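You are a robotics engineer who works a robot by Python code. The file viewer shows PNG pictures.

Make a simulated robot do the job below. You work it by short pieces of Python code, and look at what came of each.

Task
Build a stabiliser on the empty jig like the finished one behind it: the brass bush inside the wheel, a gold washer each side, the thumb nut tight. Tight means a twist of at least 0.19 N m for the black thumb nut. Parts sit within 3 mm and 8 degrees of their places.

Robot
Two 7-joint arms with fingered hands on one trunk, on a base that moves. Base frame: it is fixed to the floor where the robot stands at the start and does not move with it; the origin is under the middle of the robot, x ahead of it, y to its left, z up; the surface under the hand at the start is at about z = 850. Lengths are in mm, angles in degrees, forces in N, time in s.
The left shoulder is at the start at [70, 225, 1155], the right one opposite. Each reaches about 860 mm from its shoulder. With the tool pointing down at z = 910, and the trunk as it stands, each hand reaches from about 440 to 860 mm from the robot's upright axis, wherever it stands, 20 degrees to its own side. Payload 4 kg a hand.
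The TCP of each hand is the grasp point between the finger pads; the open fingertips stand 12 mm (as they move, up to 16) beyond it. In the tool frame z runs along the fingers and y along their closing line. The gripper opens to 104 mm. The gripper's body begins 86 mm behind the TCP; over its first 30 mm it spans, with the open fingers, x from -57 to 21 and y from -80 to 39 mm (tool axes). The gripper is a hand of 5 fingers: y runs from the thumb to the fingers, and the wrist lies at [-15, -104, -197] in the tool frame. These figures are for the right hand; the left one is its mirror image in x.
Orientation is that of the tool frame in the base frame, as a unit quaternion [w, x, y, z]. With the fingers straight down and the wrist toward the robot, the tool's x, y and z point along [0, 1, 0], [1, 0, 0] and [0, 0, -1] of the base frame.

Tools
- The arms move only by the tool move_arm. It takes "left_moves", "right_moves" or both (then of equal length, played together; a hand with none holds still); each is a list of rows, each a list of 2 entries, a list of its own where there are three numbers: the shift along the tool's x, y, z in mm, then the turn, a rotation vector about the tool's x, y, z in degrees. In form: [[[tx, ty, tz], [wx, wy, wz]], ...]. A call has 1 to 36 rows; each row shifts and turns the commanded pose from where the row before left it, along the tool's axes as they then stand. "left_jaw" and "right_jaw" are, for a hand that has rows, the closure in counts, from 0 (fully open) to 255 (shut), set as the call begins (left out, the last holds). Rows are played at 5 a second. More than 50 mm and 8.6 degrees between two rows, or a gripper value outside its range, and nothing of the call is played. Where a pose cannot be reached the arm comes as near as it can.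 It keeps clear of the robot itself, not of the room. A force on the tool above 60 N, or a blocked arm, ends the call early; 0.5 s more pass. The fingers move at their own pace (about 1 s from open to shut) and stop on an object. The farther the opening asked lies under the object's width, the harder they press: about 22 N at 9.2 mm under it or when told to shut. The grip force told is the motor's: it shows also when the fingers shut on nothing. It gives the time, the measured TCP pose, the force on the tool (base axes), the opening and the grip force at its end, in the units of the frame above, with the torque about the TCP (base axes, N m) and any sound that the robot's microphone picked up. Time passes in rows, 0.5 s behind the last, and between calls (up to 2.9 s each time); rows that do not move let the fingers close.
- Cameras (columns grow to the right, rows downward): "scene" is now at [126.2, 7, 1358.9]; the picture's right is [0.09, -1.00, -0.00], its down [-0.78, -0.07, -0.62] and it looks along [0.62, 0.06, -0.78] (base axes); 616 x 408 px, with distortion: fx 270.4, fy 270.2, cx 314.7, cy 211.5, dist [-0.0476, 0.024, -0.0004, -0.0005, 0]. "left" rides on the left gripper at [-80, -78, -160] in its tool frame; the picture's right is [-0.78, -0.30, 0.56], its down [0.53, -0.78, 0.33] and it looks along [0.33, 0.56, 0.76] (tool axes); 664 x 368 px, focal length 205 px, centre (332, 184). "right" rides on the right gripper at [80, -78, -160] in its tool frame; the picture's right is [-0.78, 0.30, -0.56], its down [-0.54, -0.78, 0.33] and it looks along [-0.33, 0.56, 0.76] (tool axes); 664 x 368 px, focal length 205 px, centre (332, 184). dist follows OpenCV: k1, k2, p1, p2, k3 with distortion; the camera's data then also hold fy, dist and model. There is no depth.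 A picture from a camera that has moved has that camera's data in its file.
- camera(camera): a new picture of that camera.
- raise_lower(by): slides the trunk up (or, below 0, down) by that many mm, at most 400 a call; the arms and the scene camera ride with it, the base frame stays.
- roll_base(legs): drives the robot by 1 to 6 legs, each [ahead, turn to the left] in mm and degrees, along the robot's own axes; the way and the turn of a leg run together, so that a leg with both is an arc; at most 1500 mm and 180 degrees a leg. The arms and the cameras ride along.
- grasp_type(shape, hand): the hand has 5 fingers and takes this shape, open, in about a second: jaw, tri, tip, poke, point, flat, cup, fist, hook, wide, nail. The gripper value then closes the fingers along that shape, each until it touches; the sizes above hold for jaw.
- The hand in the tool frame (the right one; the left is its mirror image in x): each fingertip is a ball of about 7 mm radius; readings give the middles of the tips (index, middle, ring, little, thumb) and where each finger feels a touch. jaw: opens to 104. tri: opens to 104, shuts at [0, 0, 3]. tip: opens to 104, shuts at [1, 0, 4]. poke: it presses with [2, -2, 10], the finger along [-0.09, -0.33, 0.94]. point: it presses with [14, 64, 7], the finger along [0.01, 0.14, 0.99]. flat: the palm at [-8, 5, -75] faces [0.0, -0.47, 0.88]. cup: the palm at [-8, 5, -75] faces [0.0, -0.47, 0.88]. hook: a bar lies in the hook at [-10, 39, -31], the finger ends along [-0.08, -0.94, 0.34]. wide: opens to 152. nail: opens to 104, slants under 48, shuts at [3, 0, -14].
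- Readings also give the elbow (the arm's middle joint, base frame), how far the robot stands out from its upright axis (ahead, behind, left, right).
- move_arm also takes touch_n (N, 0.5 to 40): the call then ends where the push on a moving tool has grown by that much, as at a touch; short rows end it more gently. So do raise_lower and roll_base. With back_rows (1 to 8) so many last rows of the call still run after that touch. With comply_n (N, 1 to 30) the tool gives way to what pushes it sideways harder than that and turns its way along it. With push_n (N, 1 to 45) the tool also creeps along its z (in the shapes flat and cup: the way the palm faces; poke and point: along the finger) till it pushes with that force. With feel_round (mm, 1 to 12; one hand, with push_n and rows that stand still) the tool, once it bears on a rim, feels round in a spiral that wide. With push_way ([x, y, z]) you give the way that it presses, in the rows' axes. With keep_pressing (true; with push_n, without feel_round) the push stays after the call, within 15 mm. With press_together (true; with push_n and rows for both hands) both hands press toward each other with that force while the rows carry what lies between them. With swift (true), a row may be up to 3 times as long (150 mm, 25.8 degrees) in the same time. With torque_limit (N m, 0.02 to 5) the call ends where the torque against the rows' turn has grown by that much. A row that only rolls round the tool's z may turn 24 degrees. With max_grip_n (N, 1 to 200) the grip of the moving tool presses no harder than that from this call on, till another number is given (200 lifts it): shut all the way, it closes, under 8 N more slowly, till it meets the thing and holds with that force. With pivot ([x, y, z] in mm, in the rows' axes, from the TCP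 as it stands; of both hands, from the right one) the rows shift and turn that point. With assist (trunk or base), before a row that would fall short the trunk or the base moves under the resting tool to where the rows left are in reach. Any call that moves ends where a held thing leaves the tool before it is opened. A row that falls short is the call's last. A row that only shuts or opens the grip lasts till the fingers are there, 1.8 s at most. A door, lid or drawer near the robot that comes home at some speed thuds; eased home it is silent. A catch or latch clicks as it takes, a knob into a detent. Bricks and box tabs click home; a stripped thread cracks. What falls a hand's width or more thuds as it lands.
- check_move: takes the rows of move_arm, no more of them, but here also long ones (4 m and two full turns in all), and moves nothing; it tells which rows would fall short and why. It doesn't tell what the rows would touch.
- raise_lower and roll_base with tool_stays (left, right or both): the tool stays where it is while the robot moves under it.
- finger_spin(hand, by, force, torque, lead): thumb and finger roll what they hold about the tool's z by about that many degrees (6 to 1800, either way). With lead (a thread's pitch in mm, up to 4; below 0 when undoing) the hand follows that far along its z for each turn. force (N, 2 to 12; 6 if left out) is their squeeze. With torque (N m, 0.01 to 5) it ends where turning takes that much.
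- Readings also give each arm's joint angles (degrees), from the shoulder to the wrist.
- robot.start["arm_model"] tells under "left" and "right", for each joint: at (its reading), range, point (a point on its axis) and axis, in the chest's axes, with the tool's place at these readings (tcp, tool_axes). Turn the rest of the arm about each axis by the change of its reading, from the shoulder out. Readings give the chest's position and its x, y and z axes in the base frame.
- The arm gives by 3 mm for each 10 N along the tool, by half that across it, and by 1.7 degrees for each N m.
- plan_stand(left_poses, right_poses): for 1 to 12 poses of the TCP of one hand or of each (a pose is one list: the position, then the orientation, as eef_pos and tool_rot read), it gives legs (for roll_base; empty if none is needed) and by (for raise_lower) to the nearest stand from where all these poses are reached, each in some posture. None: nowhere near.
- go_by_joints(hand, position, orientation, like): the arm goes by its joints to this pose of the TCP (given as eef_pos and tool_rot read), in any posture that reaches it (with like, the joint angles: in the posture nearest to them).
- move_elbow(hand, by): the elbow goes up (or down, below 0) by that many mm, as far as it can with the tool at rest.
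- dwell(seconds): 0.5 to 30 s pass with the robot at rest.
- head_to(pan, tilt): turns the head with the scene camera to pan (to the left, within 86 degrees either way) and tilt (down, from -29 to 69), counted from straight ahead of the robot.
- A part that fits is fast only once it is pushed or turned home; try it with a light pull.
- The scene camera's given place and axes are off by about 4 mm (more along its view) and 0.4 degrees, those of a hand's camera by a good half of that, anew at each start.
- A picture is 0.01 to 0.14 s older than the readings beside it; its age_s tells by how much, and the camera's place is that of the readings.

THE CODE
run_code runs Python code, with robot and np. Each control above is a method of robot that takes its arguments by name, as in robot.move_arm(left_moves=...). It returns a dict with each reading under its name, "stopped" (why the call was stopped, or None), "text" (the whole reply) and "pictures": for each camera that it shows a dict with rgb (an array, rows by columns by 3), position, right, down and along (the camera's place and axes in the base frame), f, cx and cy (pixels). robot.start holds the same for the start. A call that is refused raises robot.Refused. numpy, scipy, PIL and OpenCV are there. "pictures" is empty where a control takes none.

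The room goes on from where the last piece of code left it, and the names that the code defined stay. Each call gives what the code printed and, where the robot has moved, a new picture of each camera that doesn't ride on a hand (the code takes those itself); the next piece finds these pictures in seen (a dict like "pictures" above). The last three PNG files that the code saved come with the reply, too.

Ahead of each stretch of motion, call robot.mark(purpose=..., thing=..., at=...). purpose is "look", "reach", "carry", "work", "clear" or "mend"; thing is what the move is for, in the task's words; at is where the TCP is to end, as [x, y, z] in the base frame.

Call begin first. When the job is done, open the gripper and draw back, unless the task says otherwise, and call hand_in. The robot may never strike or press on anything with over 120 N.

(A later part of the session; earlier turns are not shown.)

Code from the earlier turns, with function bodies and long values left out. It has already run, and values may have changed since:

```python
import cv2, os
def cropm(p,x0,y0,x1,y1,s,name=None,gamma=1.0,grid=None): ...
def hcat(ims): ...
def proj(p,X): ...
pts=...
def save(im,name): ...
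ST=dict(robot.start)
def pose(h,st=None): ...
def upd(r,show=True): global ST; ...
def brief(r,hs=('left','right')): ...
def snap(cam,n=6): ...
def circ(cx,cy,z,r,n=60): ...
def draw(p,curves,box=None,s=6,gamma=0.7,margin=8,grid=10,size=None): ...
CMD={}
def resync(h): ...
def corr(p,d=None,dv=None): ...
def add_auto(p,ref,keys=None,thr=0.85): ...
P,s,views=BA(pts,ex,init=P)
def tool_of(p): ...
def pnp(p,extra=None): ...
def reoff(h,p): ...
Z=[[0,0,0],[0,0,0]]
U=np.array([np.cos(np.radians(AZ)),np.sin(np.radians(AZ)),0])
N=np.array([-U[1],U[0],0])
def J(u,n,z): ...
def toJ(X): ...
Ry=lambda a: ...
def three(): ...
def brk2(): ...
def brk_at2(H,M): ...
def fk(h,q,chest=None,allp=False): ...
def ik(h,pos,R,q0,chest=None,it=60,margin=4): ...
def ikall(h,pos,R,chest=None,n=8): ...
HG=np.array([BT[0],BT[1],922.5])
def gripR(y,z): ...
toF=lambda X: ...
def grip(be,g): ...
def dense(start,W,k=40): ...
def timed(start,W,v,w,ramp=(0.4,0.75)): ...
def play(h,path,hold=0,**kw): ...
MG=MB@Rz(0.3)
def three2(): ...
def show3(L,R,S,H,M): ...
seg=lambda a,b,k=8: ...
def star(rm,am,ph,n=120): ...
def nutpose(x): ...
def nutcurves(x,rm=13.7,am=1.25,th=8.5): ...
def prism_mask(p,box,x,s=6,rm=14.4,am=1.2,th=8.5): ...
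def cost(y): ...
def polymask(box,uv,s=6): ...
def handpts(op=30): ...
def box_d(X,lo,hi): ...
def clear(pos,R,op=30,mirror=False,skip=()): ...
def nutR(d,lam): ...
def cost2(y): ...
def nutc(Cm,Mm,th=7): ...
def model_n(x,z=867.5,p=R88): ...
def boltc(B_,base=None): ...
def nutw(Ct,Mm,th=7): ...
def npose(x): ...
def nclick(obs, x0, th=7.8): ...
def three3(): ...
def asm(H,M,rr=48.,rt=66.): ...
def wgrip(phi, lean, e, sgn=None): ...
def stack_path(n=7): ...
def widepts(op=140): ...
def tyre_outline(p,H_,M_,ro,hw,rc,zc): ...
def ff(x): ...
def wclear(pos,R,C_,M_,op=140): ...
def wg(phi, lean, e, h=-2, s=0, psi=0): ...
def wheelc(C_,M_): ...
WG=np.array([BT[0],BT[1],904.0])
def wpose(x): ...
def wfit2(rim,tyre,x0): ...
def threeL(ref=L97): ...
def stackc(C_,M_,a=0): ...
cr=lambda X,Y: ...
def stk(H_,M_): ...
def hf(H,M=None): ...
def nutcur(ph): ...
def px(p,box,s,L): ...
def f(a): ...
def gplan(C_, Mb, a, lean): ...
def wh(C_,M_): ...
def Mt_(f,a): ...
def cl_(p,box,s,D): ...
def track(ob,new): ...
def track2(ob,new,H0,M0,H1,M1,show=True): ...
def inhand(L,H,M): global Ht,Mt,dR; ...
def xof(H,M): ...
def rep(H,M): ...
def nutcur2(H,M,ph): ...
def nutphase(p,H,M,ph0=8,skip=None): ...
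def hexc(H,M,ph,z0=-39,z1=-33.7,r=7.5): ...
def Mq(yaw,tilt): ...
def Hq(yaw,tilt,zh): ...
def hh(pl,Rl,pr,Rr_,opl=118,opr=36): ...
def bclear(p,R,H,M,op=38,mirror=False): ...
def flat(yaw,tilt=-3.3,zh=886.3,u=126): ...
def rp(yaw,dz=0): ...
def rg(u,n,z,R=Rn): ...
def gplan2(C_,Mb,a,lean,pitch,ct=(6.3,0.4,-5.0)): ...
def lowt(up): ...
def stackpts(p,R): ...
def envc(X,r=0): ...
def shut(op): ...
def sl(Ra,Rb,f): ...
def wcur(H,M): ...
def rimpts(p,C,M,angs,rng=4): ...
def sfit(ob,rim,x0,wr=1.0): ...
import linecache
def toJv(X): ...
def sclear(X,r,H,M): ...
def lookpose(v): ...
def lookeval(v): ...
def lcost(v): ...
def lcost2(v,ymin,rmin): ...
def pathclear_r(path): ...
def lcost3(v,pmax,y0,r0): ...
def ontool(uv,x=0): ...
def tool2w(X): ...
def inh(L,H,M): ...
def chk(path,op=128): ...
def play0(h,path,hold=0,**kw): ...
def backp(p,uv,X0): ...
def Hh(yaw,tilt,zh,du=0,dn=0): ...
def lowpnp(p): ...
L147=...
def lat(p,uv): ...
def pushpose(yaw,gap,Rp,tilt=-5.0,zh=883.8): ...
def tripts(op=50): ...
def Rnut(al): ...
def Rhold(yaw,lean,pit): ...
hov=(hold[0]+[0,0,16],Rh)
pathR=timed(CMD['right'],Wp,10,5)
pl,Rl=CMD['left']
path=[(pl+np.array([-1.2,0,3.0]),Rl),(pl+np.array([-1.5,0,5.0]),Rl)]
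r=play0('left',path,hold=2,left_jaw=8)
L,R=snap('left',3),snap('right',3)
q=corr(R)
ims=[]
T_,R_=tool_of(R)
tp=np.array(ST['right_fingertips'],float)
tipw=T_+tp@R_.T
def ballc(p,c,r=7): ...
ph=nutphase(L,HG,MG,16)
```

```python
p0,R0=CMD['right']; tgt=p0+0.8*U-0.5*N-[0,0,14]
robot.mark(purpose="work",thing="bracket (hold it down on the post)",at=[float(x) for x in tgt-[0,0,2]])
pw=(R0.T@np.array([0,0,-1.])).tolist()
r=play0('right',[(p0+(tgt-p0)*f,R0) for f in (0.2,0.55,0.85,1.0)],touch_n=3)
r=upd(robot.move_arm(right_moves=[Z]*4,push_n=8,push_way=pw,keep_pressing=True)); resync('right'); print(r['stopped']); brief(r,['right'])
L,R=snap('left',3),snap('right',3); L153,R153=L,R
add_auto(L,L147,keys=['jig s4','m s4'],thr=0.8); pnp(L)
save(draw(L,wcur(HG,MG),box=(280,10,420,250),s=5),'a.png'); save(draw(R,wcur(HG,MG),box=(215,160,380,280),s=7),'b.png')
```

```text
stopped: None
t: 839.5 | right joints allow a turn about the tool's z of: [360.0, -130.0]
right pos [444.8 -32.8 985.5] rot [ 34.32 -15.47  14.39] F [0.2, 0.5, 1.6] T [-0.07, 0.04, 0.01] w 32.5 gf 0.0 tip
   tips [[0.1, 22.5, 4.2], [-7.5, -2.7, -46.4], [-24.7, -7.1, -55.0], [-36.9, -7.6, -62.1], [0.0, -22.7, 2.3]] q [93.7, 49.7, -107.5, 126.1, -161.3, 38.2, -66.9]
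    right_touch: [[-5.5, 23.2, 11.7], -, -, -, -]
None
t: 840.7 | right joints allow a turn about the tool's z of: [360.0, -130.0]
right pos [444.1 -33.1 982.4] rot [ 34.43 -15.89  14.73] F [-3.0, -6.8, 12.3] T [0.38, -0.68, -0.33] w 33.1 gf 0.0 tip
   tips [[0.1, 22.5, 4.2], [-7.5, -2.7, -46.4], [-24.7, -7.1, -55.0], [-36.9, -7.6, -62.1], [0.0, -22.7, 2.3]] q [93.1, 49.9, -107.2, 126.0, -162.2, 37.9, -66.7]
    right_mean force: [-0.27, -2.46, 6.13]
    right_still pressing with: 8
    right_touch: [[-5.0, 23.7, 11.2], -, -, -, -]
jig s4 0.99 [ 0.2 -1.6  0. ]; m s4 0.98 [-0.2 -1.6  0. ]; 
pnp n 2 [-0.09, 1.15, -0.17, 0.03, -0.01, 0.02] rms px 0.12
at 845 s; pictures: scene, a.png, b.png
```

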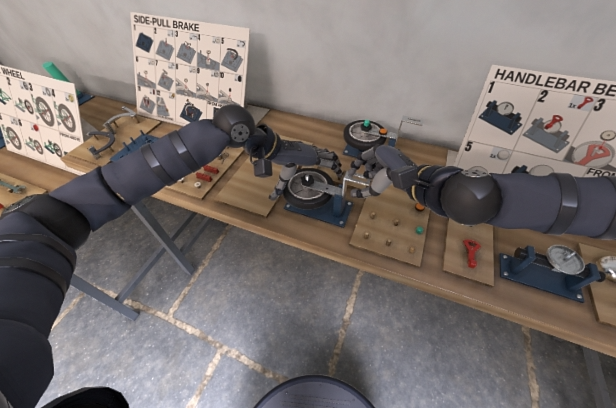

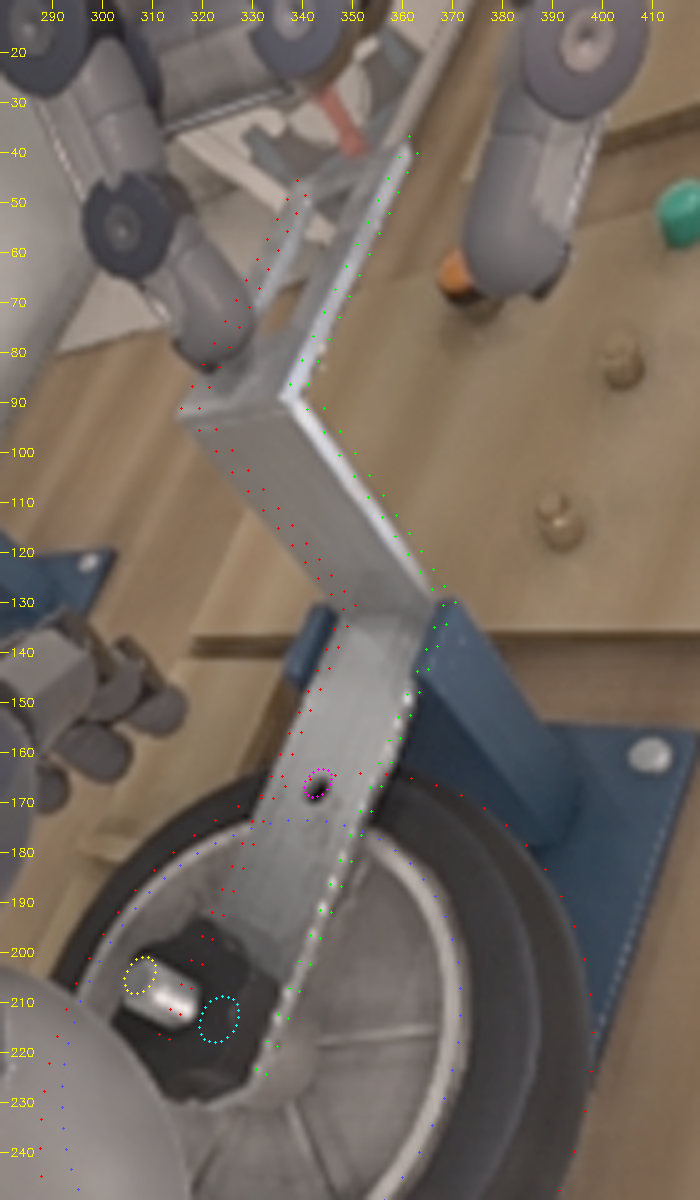

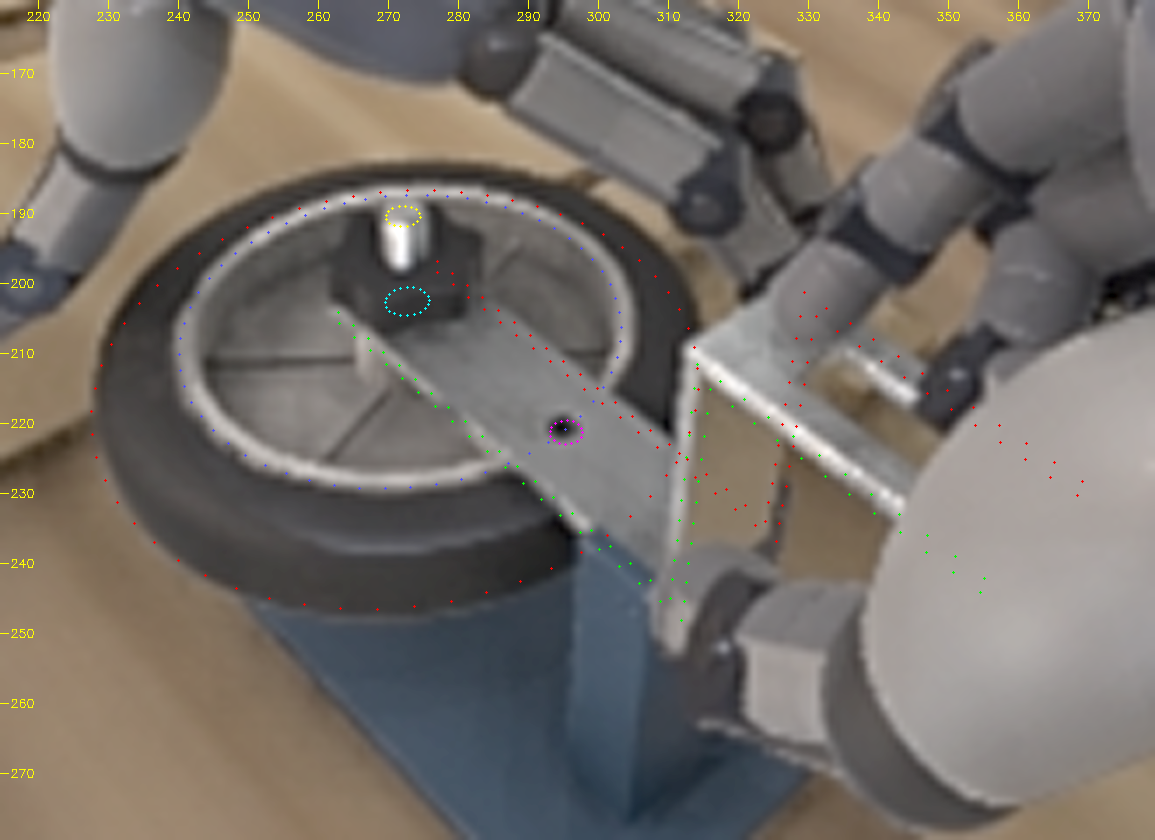

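```python
reoff('left',L); T_,R_=tool_of(L); dR=np.eye(3)
p0,R0=CMD['left']; Rn=Rnut(106); top=(J(0,0,968),Rn)
Wp=[(p0+[0,0,22],sl(R0,Rn,0.12)),(top[0]*0.9+p0*0.1,sl(R0,Rn,0.6)),top]
path=timed(CMD['left'],Wp,12,7)
pr,Rr_=pose('right')
cl=[wclear(p,R_,WG,MG,148) for p,R_ in path]; mn={k:min(c_[k][0] for c_ in cl) for k in cl[0]}; print(mn,len(path),min(hh(p,R_,pr,Rr_,148,30) for p,R_ in path))
assert min(mn.values())>8
robot.mark(purpose="reach",thing="black thumb nut",at=[float(x) for x in J(0,0,932)])
r=play('left',path)
assert not r['stopped']
r=upd(robot.grasp_type(shape='tri',hand='left')); brief(r)
L=snap('left',4); L154=L
save(cv2.resize(L['rgb'],None,fx=2,fy=2,interpolation=cv2.INTER_CUBIC),'a.png')
```

```text
tool [489.29  68.41 906.88] reading [490.1  69.1 908.1] rot err [-0.    0.47 -0.37]
{'post': 26.3, 'plate': 56.1, 'bench': 55.1, 'lboard': 51.1, 'bboard': 57.9, 'model': 93.9, 'upper': 39.6, 'riser': 37.0, 'lower': 30.8, 'nut': 29.2, 'tyre': 16.7} 12 49.7
stopped: None
t: 849.9 | left joints allow a turn about the tool's z of: [210.0, -130.0]
left pos [493.6  68.  968.1] rot [ 0.24  0.08 -0.81] F [0.6, 0.0, 0.4] T [-0.02, -0.01, 0.0] w 147.9 gf 0.1 wide
   tips [[-6.5, 80.5, -13.1], [11.1, 80.2, -11.3], [28.2, 80.4, -13.7], [44.6, 76.7, -36.0], [0.1, -82.2, -13.6]] q [72.8, 28.3, -68.6, 106.7, 43.6, -93.5, 66.7]
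   meas-cmd [ 0.85 -0.1   0.1 ]
t: 851.3
left pos [493.5  67.9 968. ] rot [ 0.08  0.08 -0.81] F [0.1, -0.2, 0.1] T [-0.05, 0.01, -0.01] w 101.5 gf 0.0 tri
   tips [[-8.5, 60.5, 1.7], [9.1, 61.6, 3.0], [24.8, -7.5, -51.1], [36.8, -7.4, -53.6], [-0.7, -59.2, 1.1]] q [72.8, 28.3, -68.6, 106.7, 43.6, -93.6, 66.7]
right pos [445.2 -33.1 983.3] rot [ 34.53 -15.98  14.66] F [-1.6, -6.2, 10.8] T [0.21, -0.42, -0.19] w 33.1 gf 0.1 tip
   tips [[0.1, 22.5, 4.2], [-7.5, -2.7, -46.4], [-24.7, -7.1, -55.0], [-36.9, -7.6, -62.1], [0.0, -22.7, 2.3]] q [93.1, 50.0, -107.2, 126.0, -162.2, 38.0, -66.7]
    right_still pressing with: 8
    right_touch: [[-5.3, 23.7, 11.1], -, -, -, -]
at 854 s; pictures: scene, a.png
```

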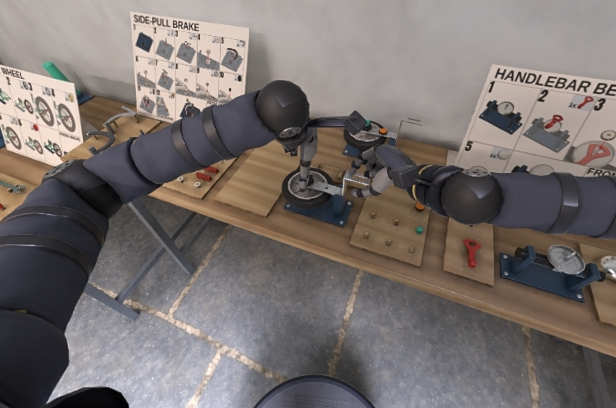

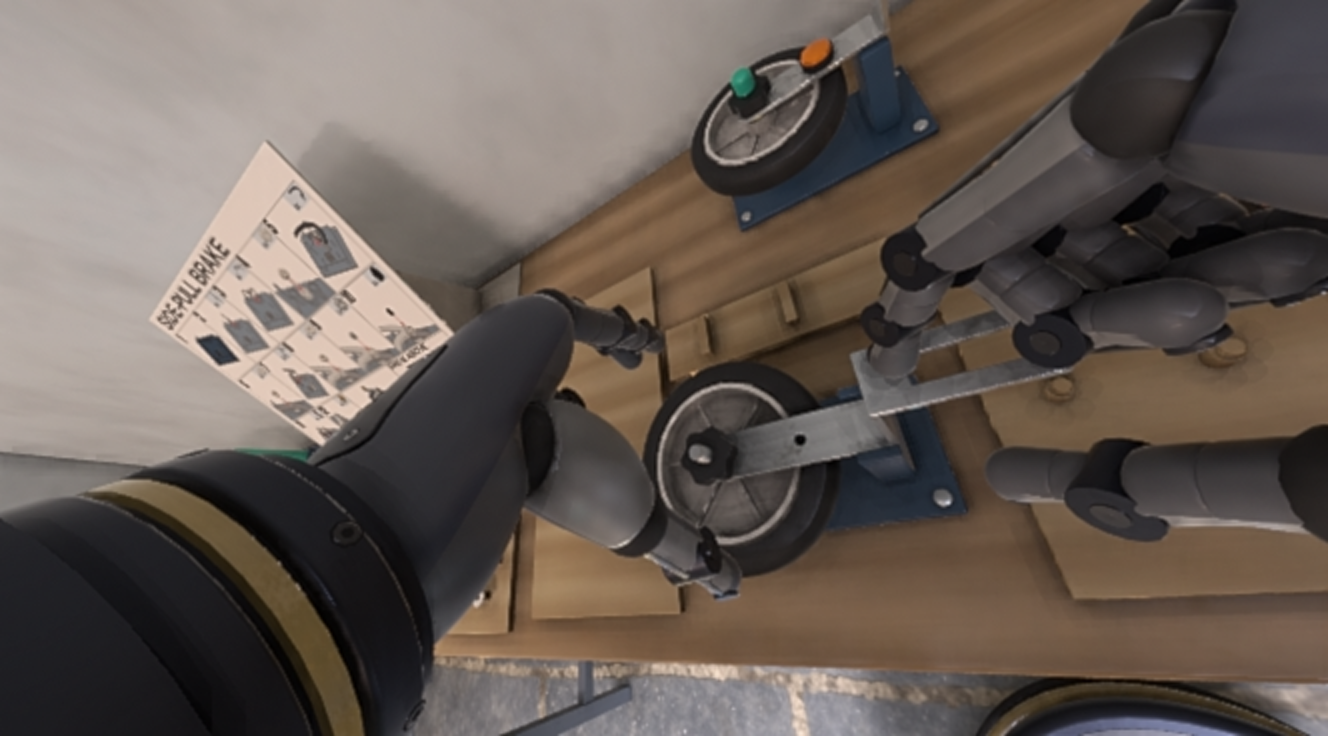

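```python
def blob(p,k,rad=5):
    # centre of a bright screw head near its predicted place
    uv=proj(corr(p),P[k])[0]; x0,y0=int(round(uv[0]))-rad-2,int(round(uv[1]))-rad-2; w=p['rgb'][y0:y0+2*rad+5,x0:x0+2*rad+5].astype(float)
    g=cv2.resize(w[...,0],None,fx=8,fy=8,interpolation=cv2.INTER_CUBIC); bg=np.median(g); top=np.percentile(g,93); m=(g>(bg+top)/2).astype(np.uint8)
    n,lab,st,ce=cv2.connectedComponentsWithStats(m); c0=((uv-[x0,y0])+.5)*8; j=1+np.argmin(np.linalg.norm(ce[1:]-c0,axis=1)+1e3*(st[1:,4]<100))
    out=(ce[j]+.5)/8-.5+[x0,y0]; print(k,(out-uv).round(1),st[j,4]//64,end='; '); return tuple(out)
for k,rad in (('jig s4',7),('m s2',3),('m s4',4)): pts[k].append((L,*blob(L,k,rad)))
pnp(L); reoff('left',L)
ph=nutphase(L,HG,MG,8)
save(hcat([draw(L,[HG+(star(14.2,1.2,ph[2],90)+[ph[0],ph[1],10.5])@MG.T,HG+circ(0,0,22.15,3.2,16)@MG.T],size=600,gamma=0.45,margin=6),draw(L,wcur(HG,MG),box=(320,170,480,290),s=5)]),'a.png')
```

```text
jig s4 [1.6 0.5] 61; m s2 [ 0.7 -0. ] 16; m s4 [1.1 0. ] 30; pnp n 3 [0.79, 0.79, 0.07, 0.03, -0.04, -0.0] rms px 0.09
tool [494.38  67.4  968.11] reading [493.5  67.9 968. ] rot err [ 0.3  -0.02 -0.77]
[-1.32  0.6   5.14 14.51] rms 0.267 1393
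at 854 s; pictures: a.png
```

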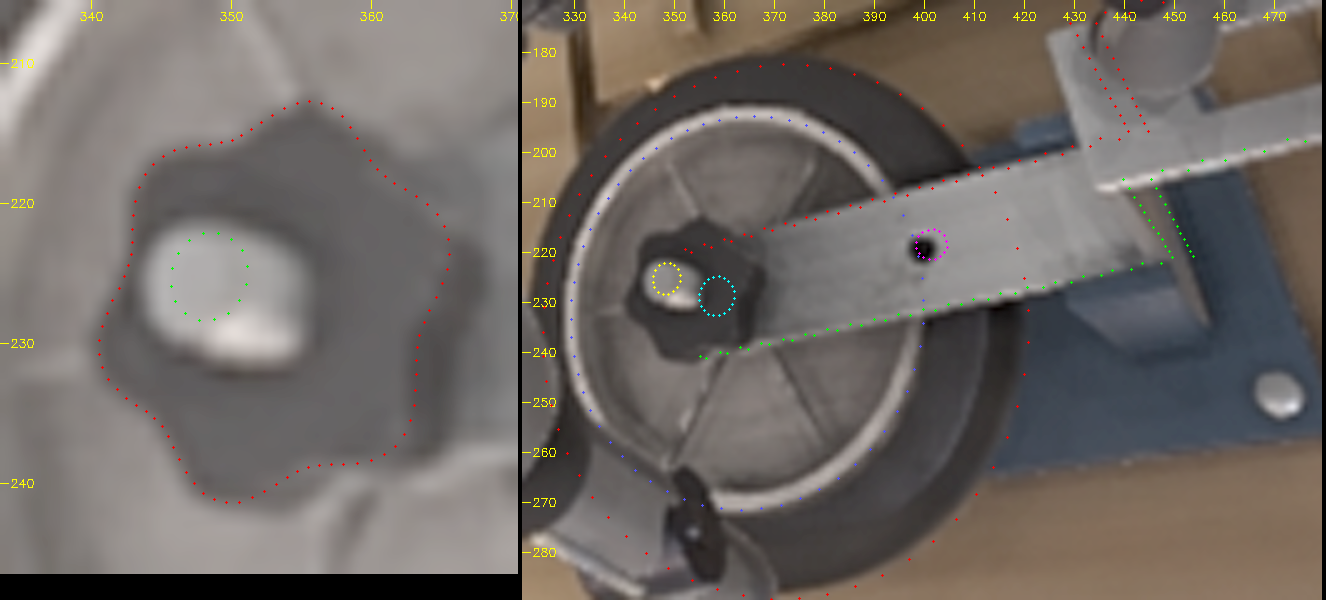

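```python
NC=J(-1.0,0.2,932.0)
def npose(al,dz=0):
    R_=Rnut(al); return NC+[0,0,dz]-R_@[-0.7,0.5,0],R_
g=npose(106)
path=timed(CMD['left'],[npose(106,16),g],6,4,ramp=(0.3,0.6))
robot.mark(purpose="reach",thing="black thumb nut",at=[float(x) for x in g[0]])
r=play0('left',path,left_jaw=145,touch_n=3)
L=snap('left',3); L155=L
for k,rad in (('jig s4',7),('m s2',3),('m s4',4)):
    try: pts[k].append((L,*blob(L,k,rad)))
    except Exception as e: print('no',k)
pnp(L); T_,R_=tool_of(L); print('tool',toJ(T_),'want',toJ(g[0]))
tp=np.array(ST['left_fingertips'],float); tipw=T_+tp@R_.T
save(draw(L,[ballc(L,tipw[i]) for i in (0,1,4)]+[HG+(star(14.2,1.2,6,90)+[-1,0.2,10.5])@MG.T],box=(285,165,385,275),s=10,gamma=0.6),'a.png')
R=snap('right',3); save(cropm(R,230,150,320,240,11,None,0.7,10),'b.png')
```

```text
stopped: None
t: 857.2 | left joints allow a turn about the tool's z of: [210.0, -120.0]
left pos [492.9  71.1 932.9] rot [ 0.16  0.   -0.81] F [-0.5, 0.6, -0.6] T [-0.02, -0.05, -0.01] w 43.5 gf 0.1 tri
   tips [[-7.9, 29.0, 3.5], [8.2, 29.0, 4.2], [25.0, -6.9, -55.8], [36.1, -8.0, -62.1], [0.3, -29.9, 3.0]] q [69.0, 29.3, -70.3, 106.9, 39.9, -90.4, 67.4]
jig s4 [0.3 1. ] 74; m s2 [0.1 0.1] 17; m s4 [3.5 0.2] 71; pnp n 3 [0.77, -0.19, -0.19, -0.01, -0.01, 0.1] rms px 1.16
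tool [ -3.58   0.2  932.51] want [ -1.54  -0.47 932.  ]
at 862 s; pictures: scene, a.png, b.png
```

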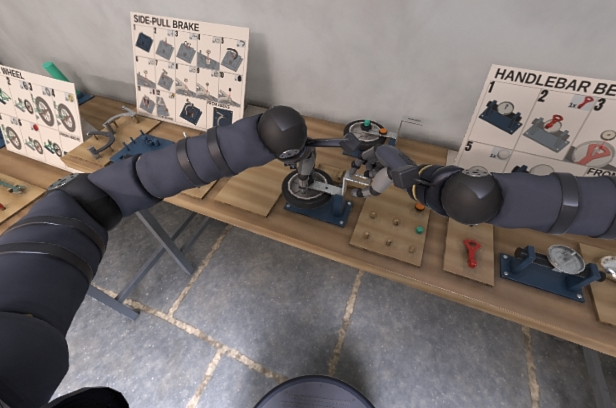

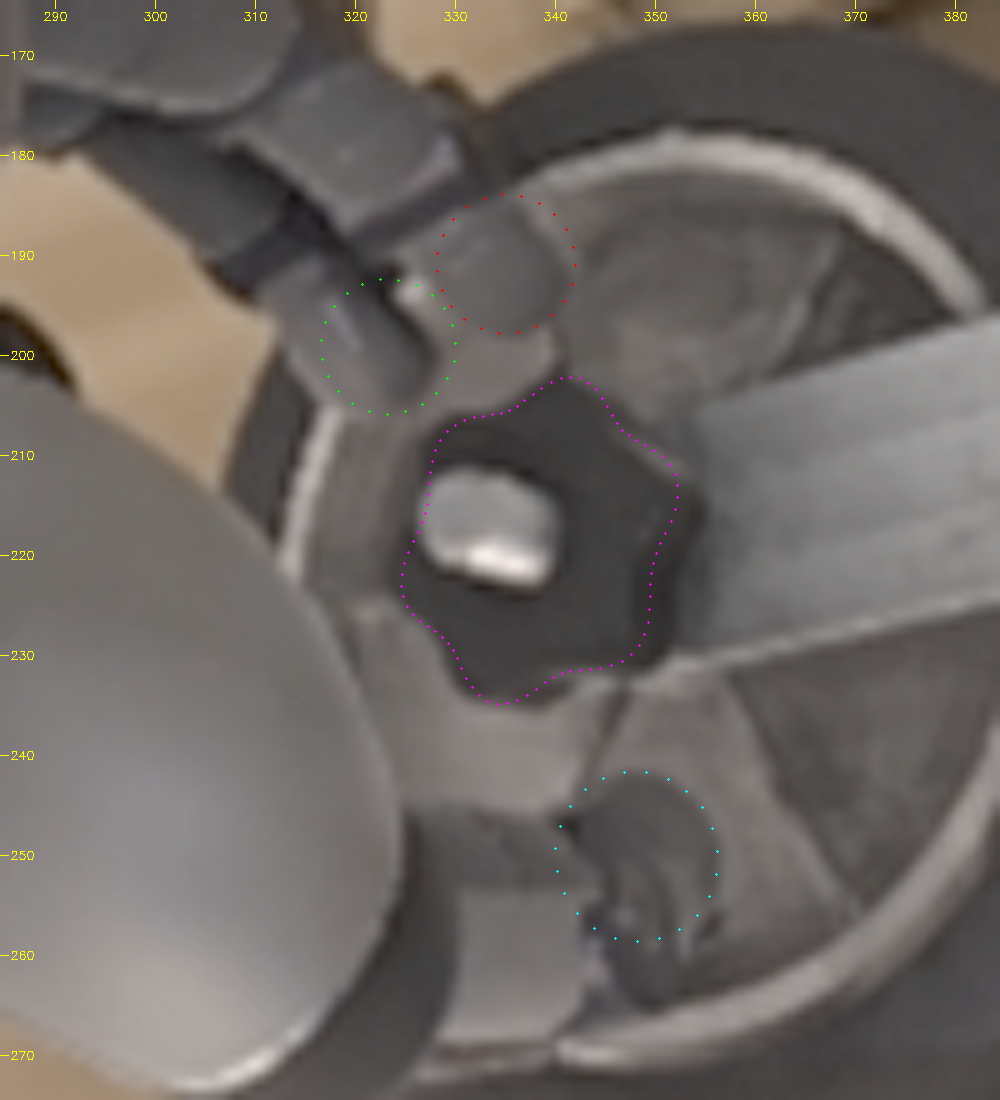

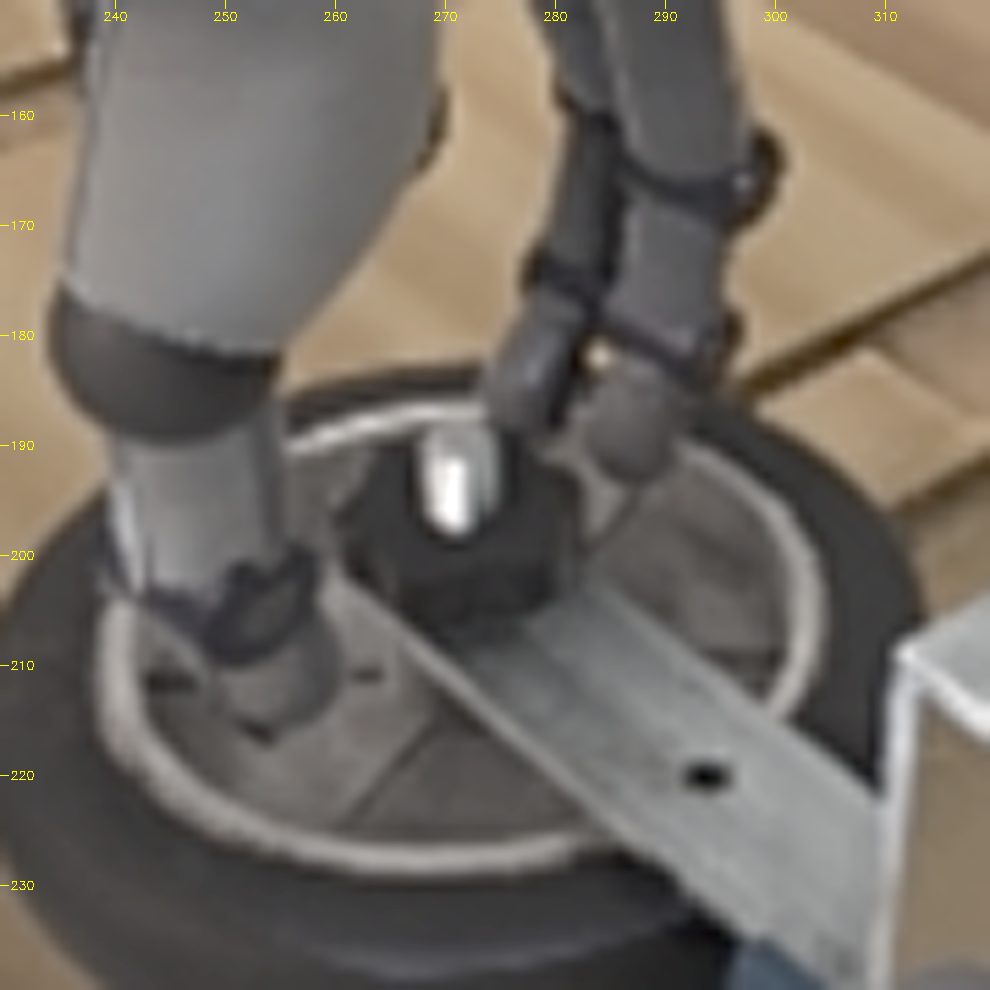

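```python
pts['m s4'][:]=[o for o in pts['m s4'] if o[0] is not L]; L.pop('dv'); pnp(L)
ph=nutphase(L,HG,MG,6); reoff('left',L); T_,R_=tool_of(L)
nc=HG+MG@[ph[0],ph[1],7]; print('nut',toJ(nc),'in tool',R_.T@(nc-T_))
NC=np.r_[nc[:2],932.0]
def npose(al,dz=0):
    R_=Rnut(al); return NC+[0,0,dz]-R_@[-0.4,0.4,0],R_
g=npose(106); print('shift',toJ(g[0])-toJ(T_))
assert np.linalg.norm(g[0]-T_)<4
r=play0('left',[g],hold=3,left_jaw=206,max_grip_n=10)
print(ST['right_force'])
L=snap('left',3); L156=L
save(cropm(L,285,165,385,275,10,None,0.6,10),'a.png')
```

```text
pnp n 2 [0.71, -0.21, -0.23, -0.01, -0.01, 0.02] rms px 0.12
[-2.01  0.97  4.42 14.28] rms 0.359 1501
tool [493.96  71.36 932.47] reading [492.9  71.1 932.9] rot err [ 0.28  0.06 -0.83]
nut [ -2.02   0.96 929.5 ] in tool [-1.6   0.3   2.97]
shift [ 1.18  0.21 -0.47]
stopped: None
t: 867.2 | left joints allow a turn about the tool's z of: [210.0, -120.0]
left pos [492.3  69.  933.6] rot [ 0.    0.   -0.81] F [-0.5, 0.6, 1.8] T [-0.01, 0.01, 0.06] w 24.3 gf 9.6 tri
   tips [[-8.9, 17.5, 4.4], [9.3, 19.2, 3.4], [25.0, -6.9, -55.8], [36.1, -8.0, -62.1], [0.3, -20.4, 3.2]] q [69.0, 29.0, -70.3, 106.7, 39.9, -90.4, 67.5]
    left_mean force: [-0.48, 0.0, 1.76]
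[1.3, -1.7, 4.9]
at 870 s; pictures: scene, a.png
```

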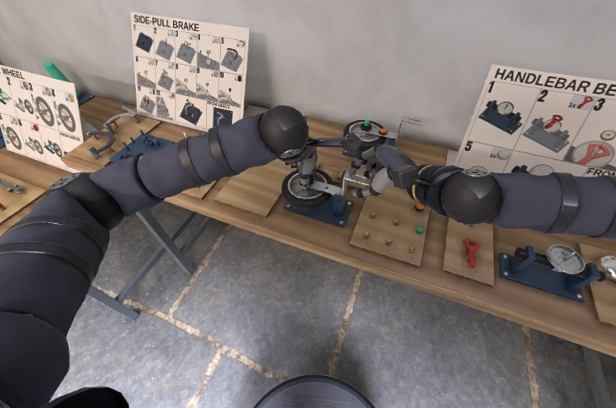

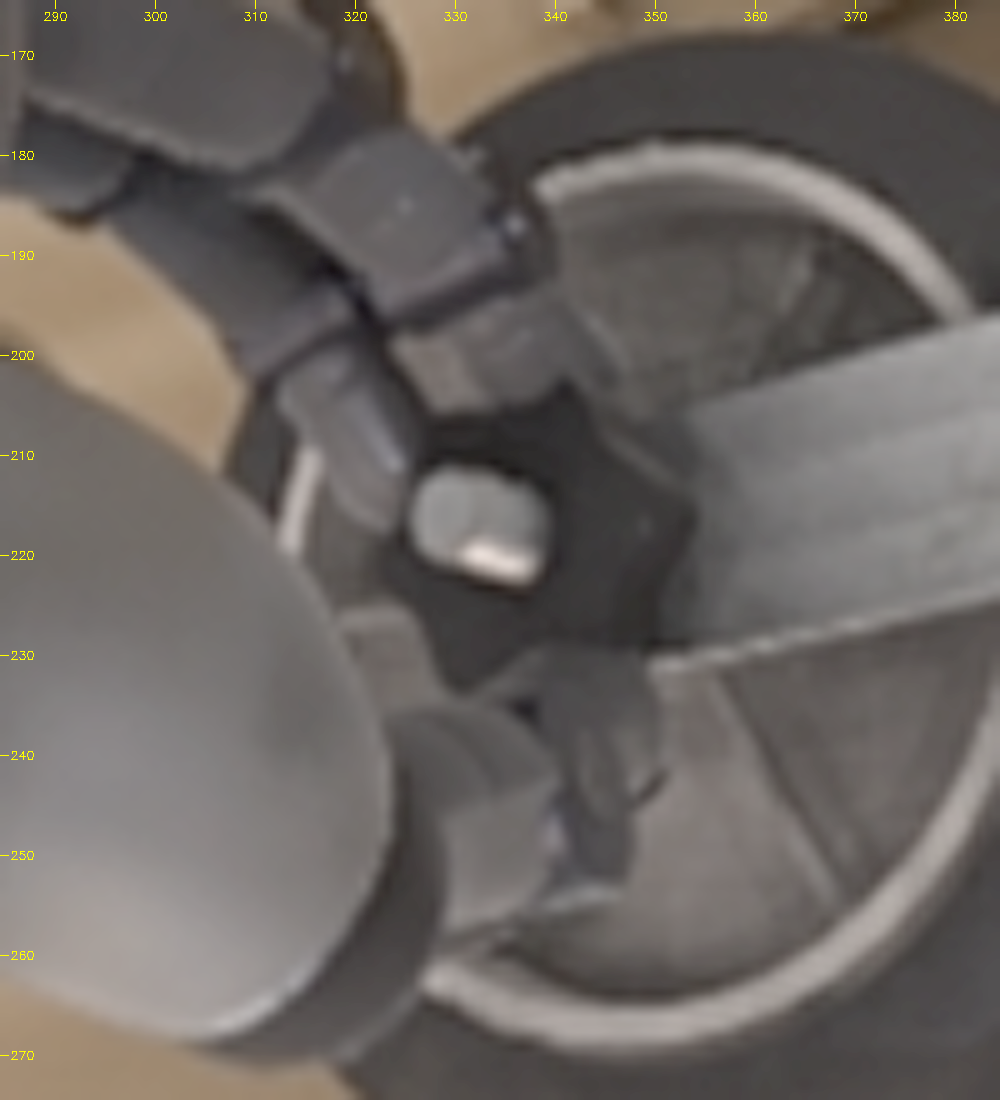

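```python
robot.mark(purpose="work",thing="black thumb nut",at=[float(x) for x in NC])
path=[npose(a_) for a_ in (104,100,96,92,88,84,80,76,72,69,67.5)]
r=play0('left',path,torque_limit=0.09)
def alpha():
    y=pose('left')[1][:,1]; return np.degrees(np.arctan2(y@N,y@U))
print('alpha',alpha(),'right',ST['right_force'])
L=snap('left',3); L157=L
save(cropm(L,285,165,385,275,10,None,0.6,10),'a.png')
R=snap('right',3); save(draw(R,wcur(HG,MG),box=(215,140,380,280),s=7),'b.png')
```

```text
stopped: stopped in row 7 (left hand): the torque grew by the amount asked; the commanded pose is now the measured one
t: 872.6 | left joints allow a turn about the tool's z of: [190.0, -140.0] | stopped in row 7 (left hand): the torque grew by the amount asked; the commanded pose is now the measured one
left pos [494.4  71.4 938. ] rot [  0.24  -0.41 -21.6 ] F [1.9, 2.0, 1.9] T [0.01, 0.08, 0.04] w 22.0 gf 5.3 tri
   tips [[-8.8, 18.2, 3.8], [10.0, 15.4, 3.2], [24.5, -5.3, -64.8], [37.7, -6.0, -70.4], [0.7, -17.5, 2.2]] q [69.7, 34.4, -69.7, 106.5, 49.5, -76.3, 45.9]
alpha 84.44114108714672 right [1.5, -1.8, 5.6]
at 878 s; pictures: scene, a.png, b.png
```

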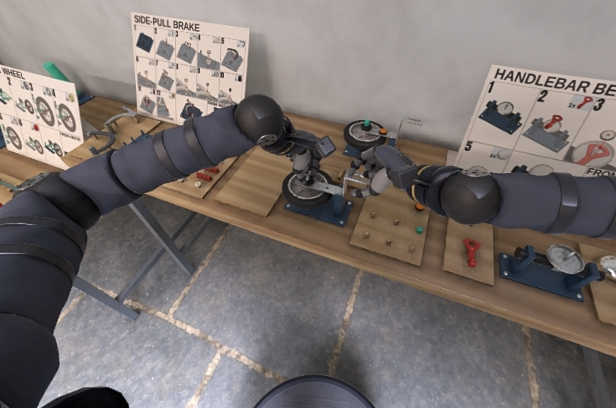

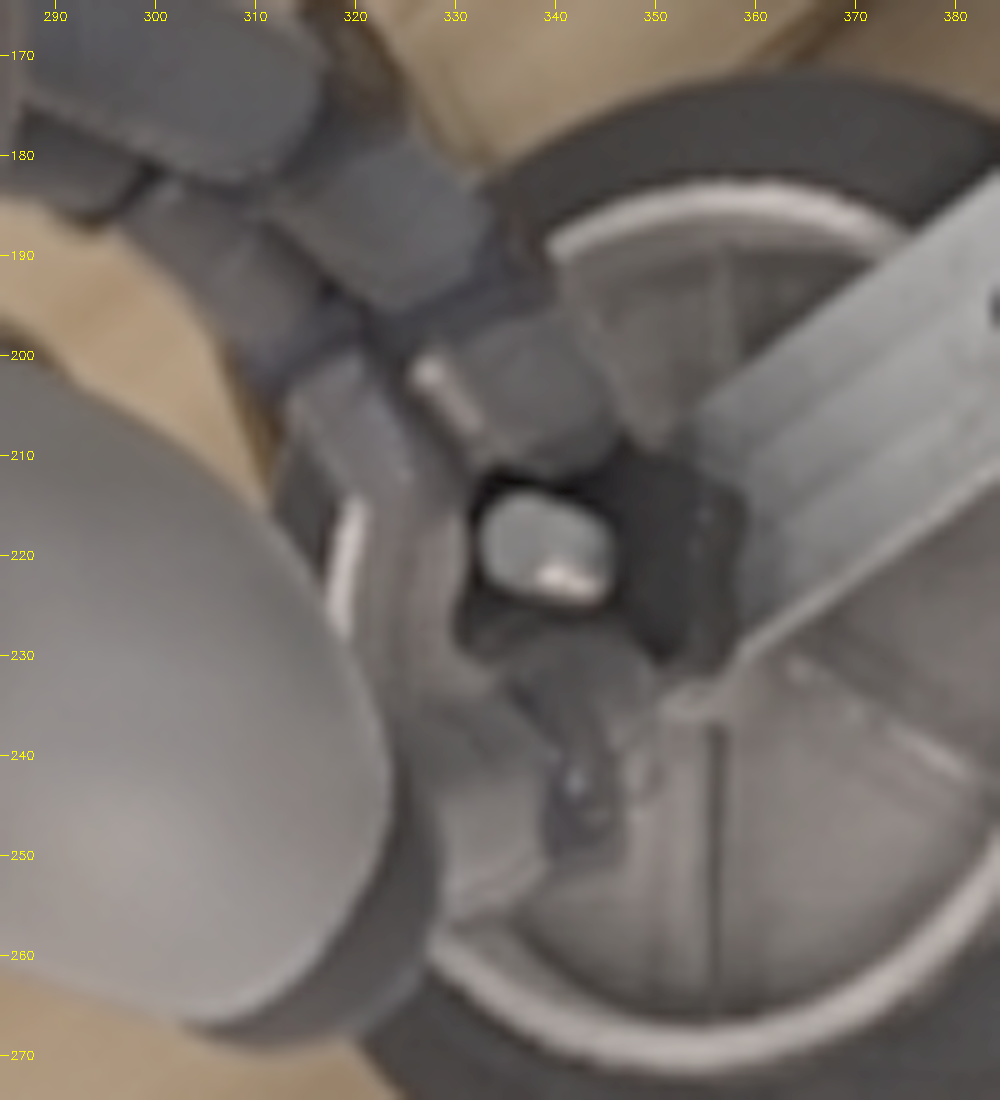

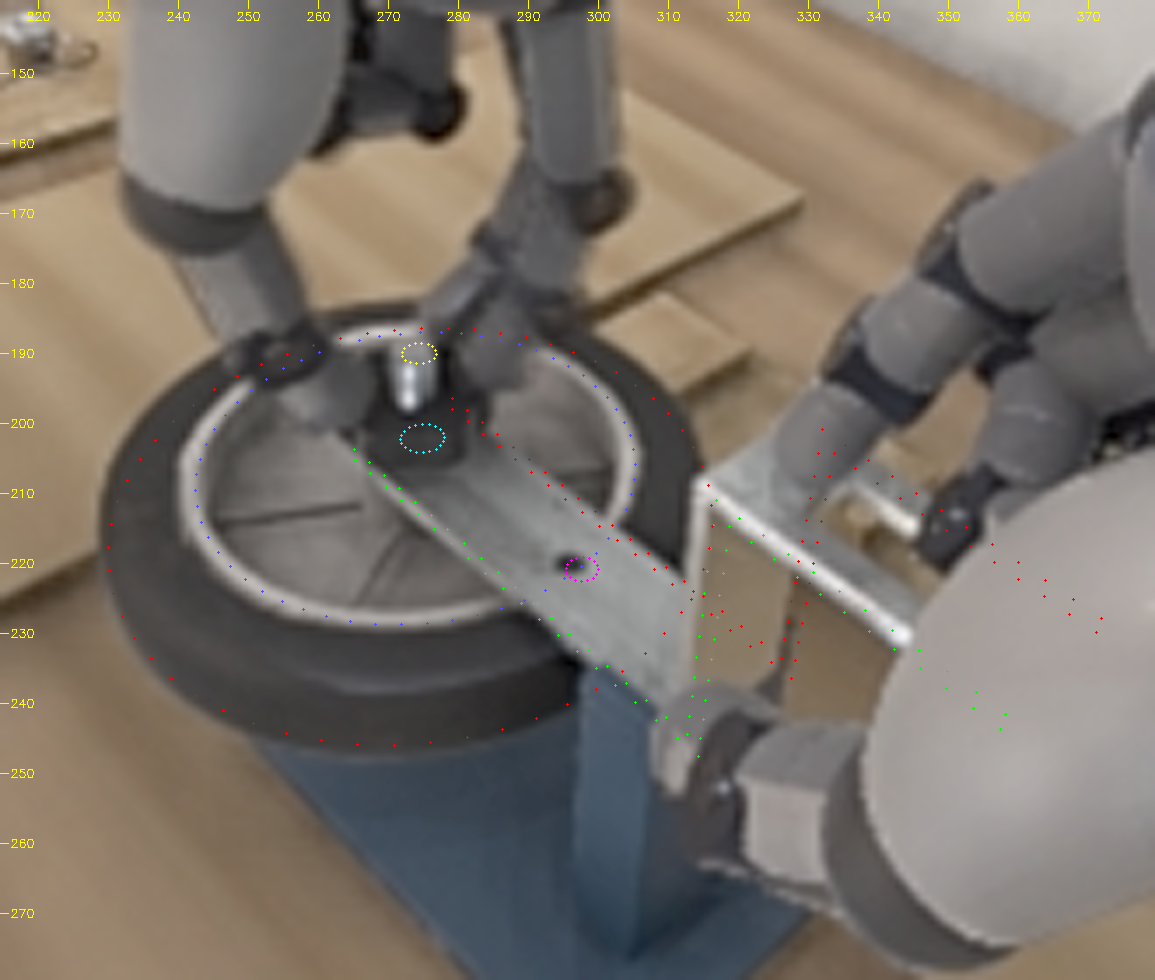

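```python
print(r['text'])
for k,rad in (('jig s4',7),('m s2',3)):
    try: pts[k].append((L,*blob(L,k,rad)))
    except Exception as e: print('no',k)
pnp(L); T_,R_=tool_of(L); print('tool',toJ(T_),'want',toJ(npose(84.4)[0]))
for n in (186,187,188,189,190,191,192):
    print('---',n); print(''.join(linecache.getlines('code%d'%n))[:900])
```

```text
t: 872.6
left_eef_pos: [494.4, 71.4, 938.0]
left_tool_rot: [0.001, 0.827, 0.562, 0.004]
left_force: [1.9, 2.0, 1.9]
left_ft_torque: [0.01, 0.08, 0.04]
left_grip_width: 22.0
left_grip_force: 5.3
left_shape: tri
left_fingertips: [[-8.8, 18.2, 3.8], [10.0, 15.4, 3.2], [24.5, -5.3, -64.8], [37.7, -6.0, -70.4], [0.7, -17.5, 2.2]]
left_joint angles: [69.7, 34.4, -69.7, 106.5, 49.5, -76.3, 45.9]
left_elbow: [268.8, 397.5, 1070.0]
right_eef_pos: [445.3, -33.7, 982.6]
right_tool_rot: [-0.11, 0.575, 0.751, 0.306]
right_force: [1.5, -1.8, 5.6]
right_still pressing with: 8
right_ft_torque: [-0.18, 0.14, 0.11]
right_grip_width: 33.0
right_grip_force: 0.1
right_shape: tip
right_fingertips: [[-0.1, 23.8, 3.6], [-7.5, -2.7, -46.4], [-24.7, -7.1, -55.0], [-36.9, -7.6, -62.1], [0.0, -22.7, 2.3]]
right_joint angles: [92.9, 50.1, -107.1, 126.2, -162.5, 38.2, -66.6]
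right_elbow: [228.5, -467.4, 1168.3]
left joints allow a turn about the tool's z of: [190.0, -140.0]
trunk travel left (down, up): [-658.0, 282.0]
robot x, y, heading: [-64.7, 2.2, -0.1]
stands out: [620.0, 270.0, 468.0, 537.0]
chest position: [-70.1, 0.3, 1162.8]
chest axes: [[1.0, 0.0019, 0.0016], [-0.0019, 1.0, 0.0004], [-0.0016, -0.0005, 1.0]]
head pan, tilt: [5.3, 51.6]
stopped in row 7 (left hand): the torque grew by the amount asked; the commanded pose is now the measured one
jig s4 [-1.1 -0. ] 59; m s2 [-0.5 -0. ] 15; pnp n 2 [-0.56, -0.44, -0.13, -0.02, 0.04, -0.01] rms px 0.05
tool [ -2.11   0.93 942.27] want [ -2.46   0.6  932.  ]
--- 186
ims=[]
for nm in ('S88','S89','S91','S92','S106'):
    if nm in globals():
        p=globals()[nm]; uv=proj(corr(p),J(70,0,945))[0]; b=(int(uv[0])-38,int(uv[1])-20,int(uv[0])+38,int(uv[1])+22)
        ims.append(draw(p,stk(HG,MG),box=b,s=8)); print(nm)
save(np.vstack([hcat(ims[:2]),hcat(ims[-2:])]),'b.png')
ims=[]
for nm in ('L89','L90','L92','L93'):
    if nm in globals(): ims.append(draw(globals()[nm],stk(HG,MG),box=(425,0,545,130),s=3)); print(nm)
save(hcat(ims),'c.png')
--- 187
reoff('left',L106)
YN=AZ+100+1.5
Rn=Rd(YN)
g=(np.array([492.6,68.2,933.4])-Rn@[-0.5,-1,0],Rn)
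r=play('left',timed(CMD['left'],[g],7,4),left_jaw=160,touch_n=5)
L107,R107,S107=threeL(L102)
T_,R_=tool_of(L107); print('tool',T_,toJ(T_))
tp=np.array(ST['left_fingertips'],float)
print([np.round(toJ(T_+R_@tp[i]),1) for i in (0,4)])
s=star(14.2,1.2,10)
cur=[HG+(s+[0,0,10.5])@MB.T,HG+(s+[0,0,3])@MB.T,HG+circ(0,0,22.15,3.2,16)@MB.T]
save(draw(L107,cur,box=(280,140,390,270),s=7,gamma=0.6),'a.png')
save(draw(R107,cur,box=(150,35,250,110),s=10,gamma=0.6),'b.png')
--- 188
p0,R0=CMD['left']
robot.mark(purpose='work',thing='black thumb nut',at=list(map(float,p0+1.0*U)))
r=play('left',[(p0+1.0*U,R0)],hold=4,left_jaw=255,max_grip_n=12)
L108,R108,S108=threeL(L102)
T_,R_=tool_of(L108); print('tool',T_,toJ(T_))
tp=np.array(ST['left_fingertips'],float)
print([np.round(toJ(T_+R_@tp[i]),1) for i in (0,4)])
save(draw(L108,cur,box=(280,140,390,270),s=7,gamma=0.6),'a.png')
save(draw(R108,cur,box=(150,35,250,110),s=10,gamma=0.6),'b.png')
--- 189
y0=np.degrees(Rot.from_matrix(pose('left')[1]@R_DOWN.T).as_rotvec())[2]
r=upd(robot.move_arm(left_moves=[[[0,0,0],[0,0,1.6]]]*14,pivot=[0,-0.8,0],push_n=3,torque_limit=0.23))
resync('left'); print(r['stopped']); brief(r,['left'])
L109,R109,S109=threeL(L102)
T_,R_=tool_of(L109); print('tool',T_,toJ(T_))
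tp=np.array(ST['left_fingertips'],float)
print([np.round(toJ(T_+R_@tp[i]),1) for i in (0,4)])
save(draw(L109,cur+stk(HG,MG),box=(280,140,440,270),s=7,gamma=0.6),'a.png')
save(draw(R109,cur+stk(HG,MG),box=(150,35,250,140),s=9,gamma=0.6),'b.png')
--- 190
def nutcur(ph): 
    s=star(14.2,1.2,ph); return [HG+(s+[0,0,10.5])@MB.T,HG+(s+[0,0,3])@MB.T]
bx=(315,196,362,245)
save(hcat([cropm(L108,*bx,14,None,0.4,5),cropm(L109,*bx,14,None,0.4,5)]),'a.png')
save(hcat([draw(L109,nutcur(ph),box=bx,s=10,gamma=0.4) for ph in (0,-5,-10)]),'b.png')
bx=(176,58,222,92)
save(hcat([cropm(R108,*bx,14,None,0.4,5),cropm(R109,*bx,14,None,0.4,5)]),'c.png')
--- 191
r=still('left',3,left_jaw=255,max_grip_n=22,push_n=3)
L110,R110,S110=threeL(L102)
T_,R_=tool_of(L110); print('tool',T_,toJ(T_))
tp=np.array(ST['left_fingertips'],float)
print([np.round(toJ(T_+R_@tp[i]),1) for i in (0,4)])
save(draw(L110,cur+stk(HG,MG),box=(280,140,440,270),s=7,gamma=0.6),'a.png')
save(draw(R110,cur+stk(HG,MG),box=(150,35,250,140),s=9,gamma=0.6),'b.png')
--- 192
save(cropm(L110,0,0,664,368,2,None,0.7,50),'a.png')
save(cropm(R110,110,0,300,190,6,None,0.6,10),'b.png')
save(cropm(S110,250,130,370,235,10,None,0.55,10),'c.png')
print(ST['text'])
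at 878 s; pictures: none, as the robot has not moved
```

```python
print([round(float(tool_of(p)[0][2]),1) for p in (L154,L155,L156,L157)])
for i in range(2):
    r=upd(robot.dwell(seconds=0.5)); print(ST['left_eef_pos'],ST['left_force'],ST['left_grip_width'],ST['left_grip_force'],ST['left_joint angles'],'|',ST['right_eef_pos'],ST['right_force'],ST['chest position'])
print(r['text'])
```

```text
[968.1, 932.5, 933.7, 942.3]
[493.4, 69.7, 941.7] [-1.2, 2.7, 18.4] 19.3 0.3 [70.1, 34.4, -69.4, 106.5, 50.0, -76.4, 45.8] | [443.6, -32.5, 982.5] [-1.7, -5.9, 11.6] [-69.7, 0.3, 1163.4]
[493.4, 69.7, 941.7] [-1.1, 1.5, 18.0] 19.3 0.8 [70.1, 34.4, -69.4, 106.5, 50.0, -76.4, 45.8] | [443.6, -32.5, 982.5] [-1.3, -5.3, 10.8] [-69.8, 0.3, 1163.4]
t: 883.0
left_eef_pos: [493.4, 69.7, 941.7]
left_tool_rot: [0.004, 0.828, 0.561, 0.004]
left_force: [-1.1, 1.5, 18.0]
left_mean force: [-0.31, 1.04, 13.66]
left_ft_torque: [-0.09, 0.04, 0.07]
left_grip_width: 19.3
left_grip_force: 0.8
left_shape: tri
left_fingertips: [[-8.8, 18.2, 3.8], [9.6, 17.5, 3.7], [25.5, -7.1, -56.2], [36.6, -7.8, -62.6], [0.0, -18.6, 2.7]]
left_joint angles: [70.1, 34.4, -69.4, 106.5, 50.0, -76.4, 45.8]
left_elbow: [270.9, 399.0, 1073.8]
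right_eef_pos: [443.6, -32.5, 982.5]
right_tool_rot: [-0.111, 0.574, 0.752, 0.305]
right_force: [-1.3, -5.3, 10.8]
right_mean force: [-0.8, -3.37, 8.35]
right_still pressing with: 8
right_ft_torque: [0.24, -0.45, -0.22]
right_grip_width: 32.9
right_grip_force: 0.0
right_shape: tip
right_fingertips: [[-0.2, 23.1, 4.6], [-7.5, -2.7, -46.4], [-24.7, -7.1, -55.0], [-36.9, -7.6, -62.1], [0.0, -22.7, 2.3]]
right_touch: [[-5.0, 25.6, 10.8], -, -, -, -]
right_joint angles: [92.8, 50.0, -107.0, 126.0, -162.4, 38.0, -66.8]
right_elbow: [228.8, -465.6, 1169.4]
trunk travel left (down, up): [-658.0, 282.0]
robot x, y, heading: [-64.7, 2.2, -0.1]
stands out: [620.0, 270.0, 467.0, 537.0]
chest position: [-69.8, 0.3, 1163.4]
chest axes: [[1.0, 0.0018, 0.0024], [-0.0018, 1.0, 0.0006], [-0.0024, -0.0006, 1.0]]
head pan, tilt: [5.3, 51.6]
at 883 s; pictures: scene
```

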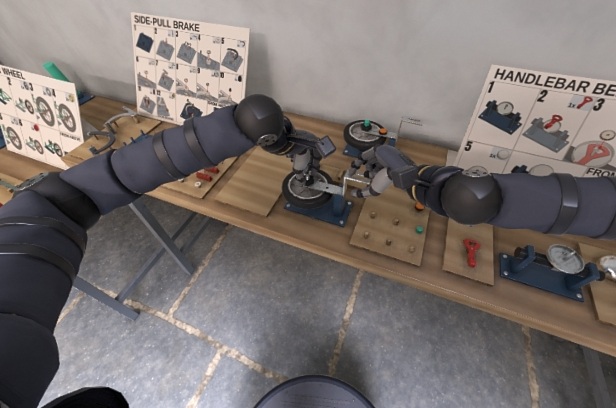

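```python
L,R,S=snap('left',4),snap('right',4),snap('scene',4); L158,R158,S158=L,R,S
save(hcat([cropm(L,300,180,375,265,9,None,0.5,10),cropm(L156,300,180,375,265,9,None,0.5,10)]),'a.png')
save(cropm(R,240,160,310,225,16,None,0.5,10),'b.png')
save(cropm(S,280,135,375,225,11,None,0.55,10),'c.png')
```

```text
at 895 s; pictures: a.png, b.png, c.png
```

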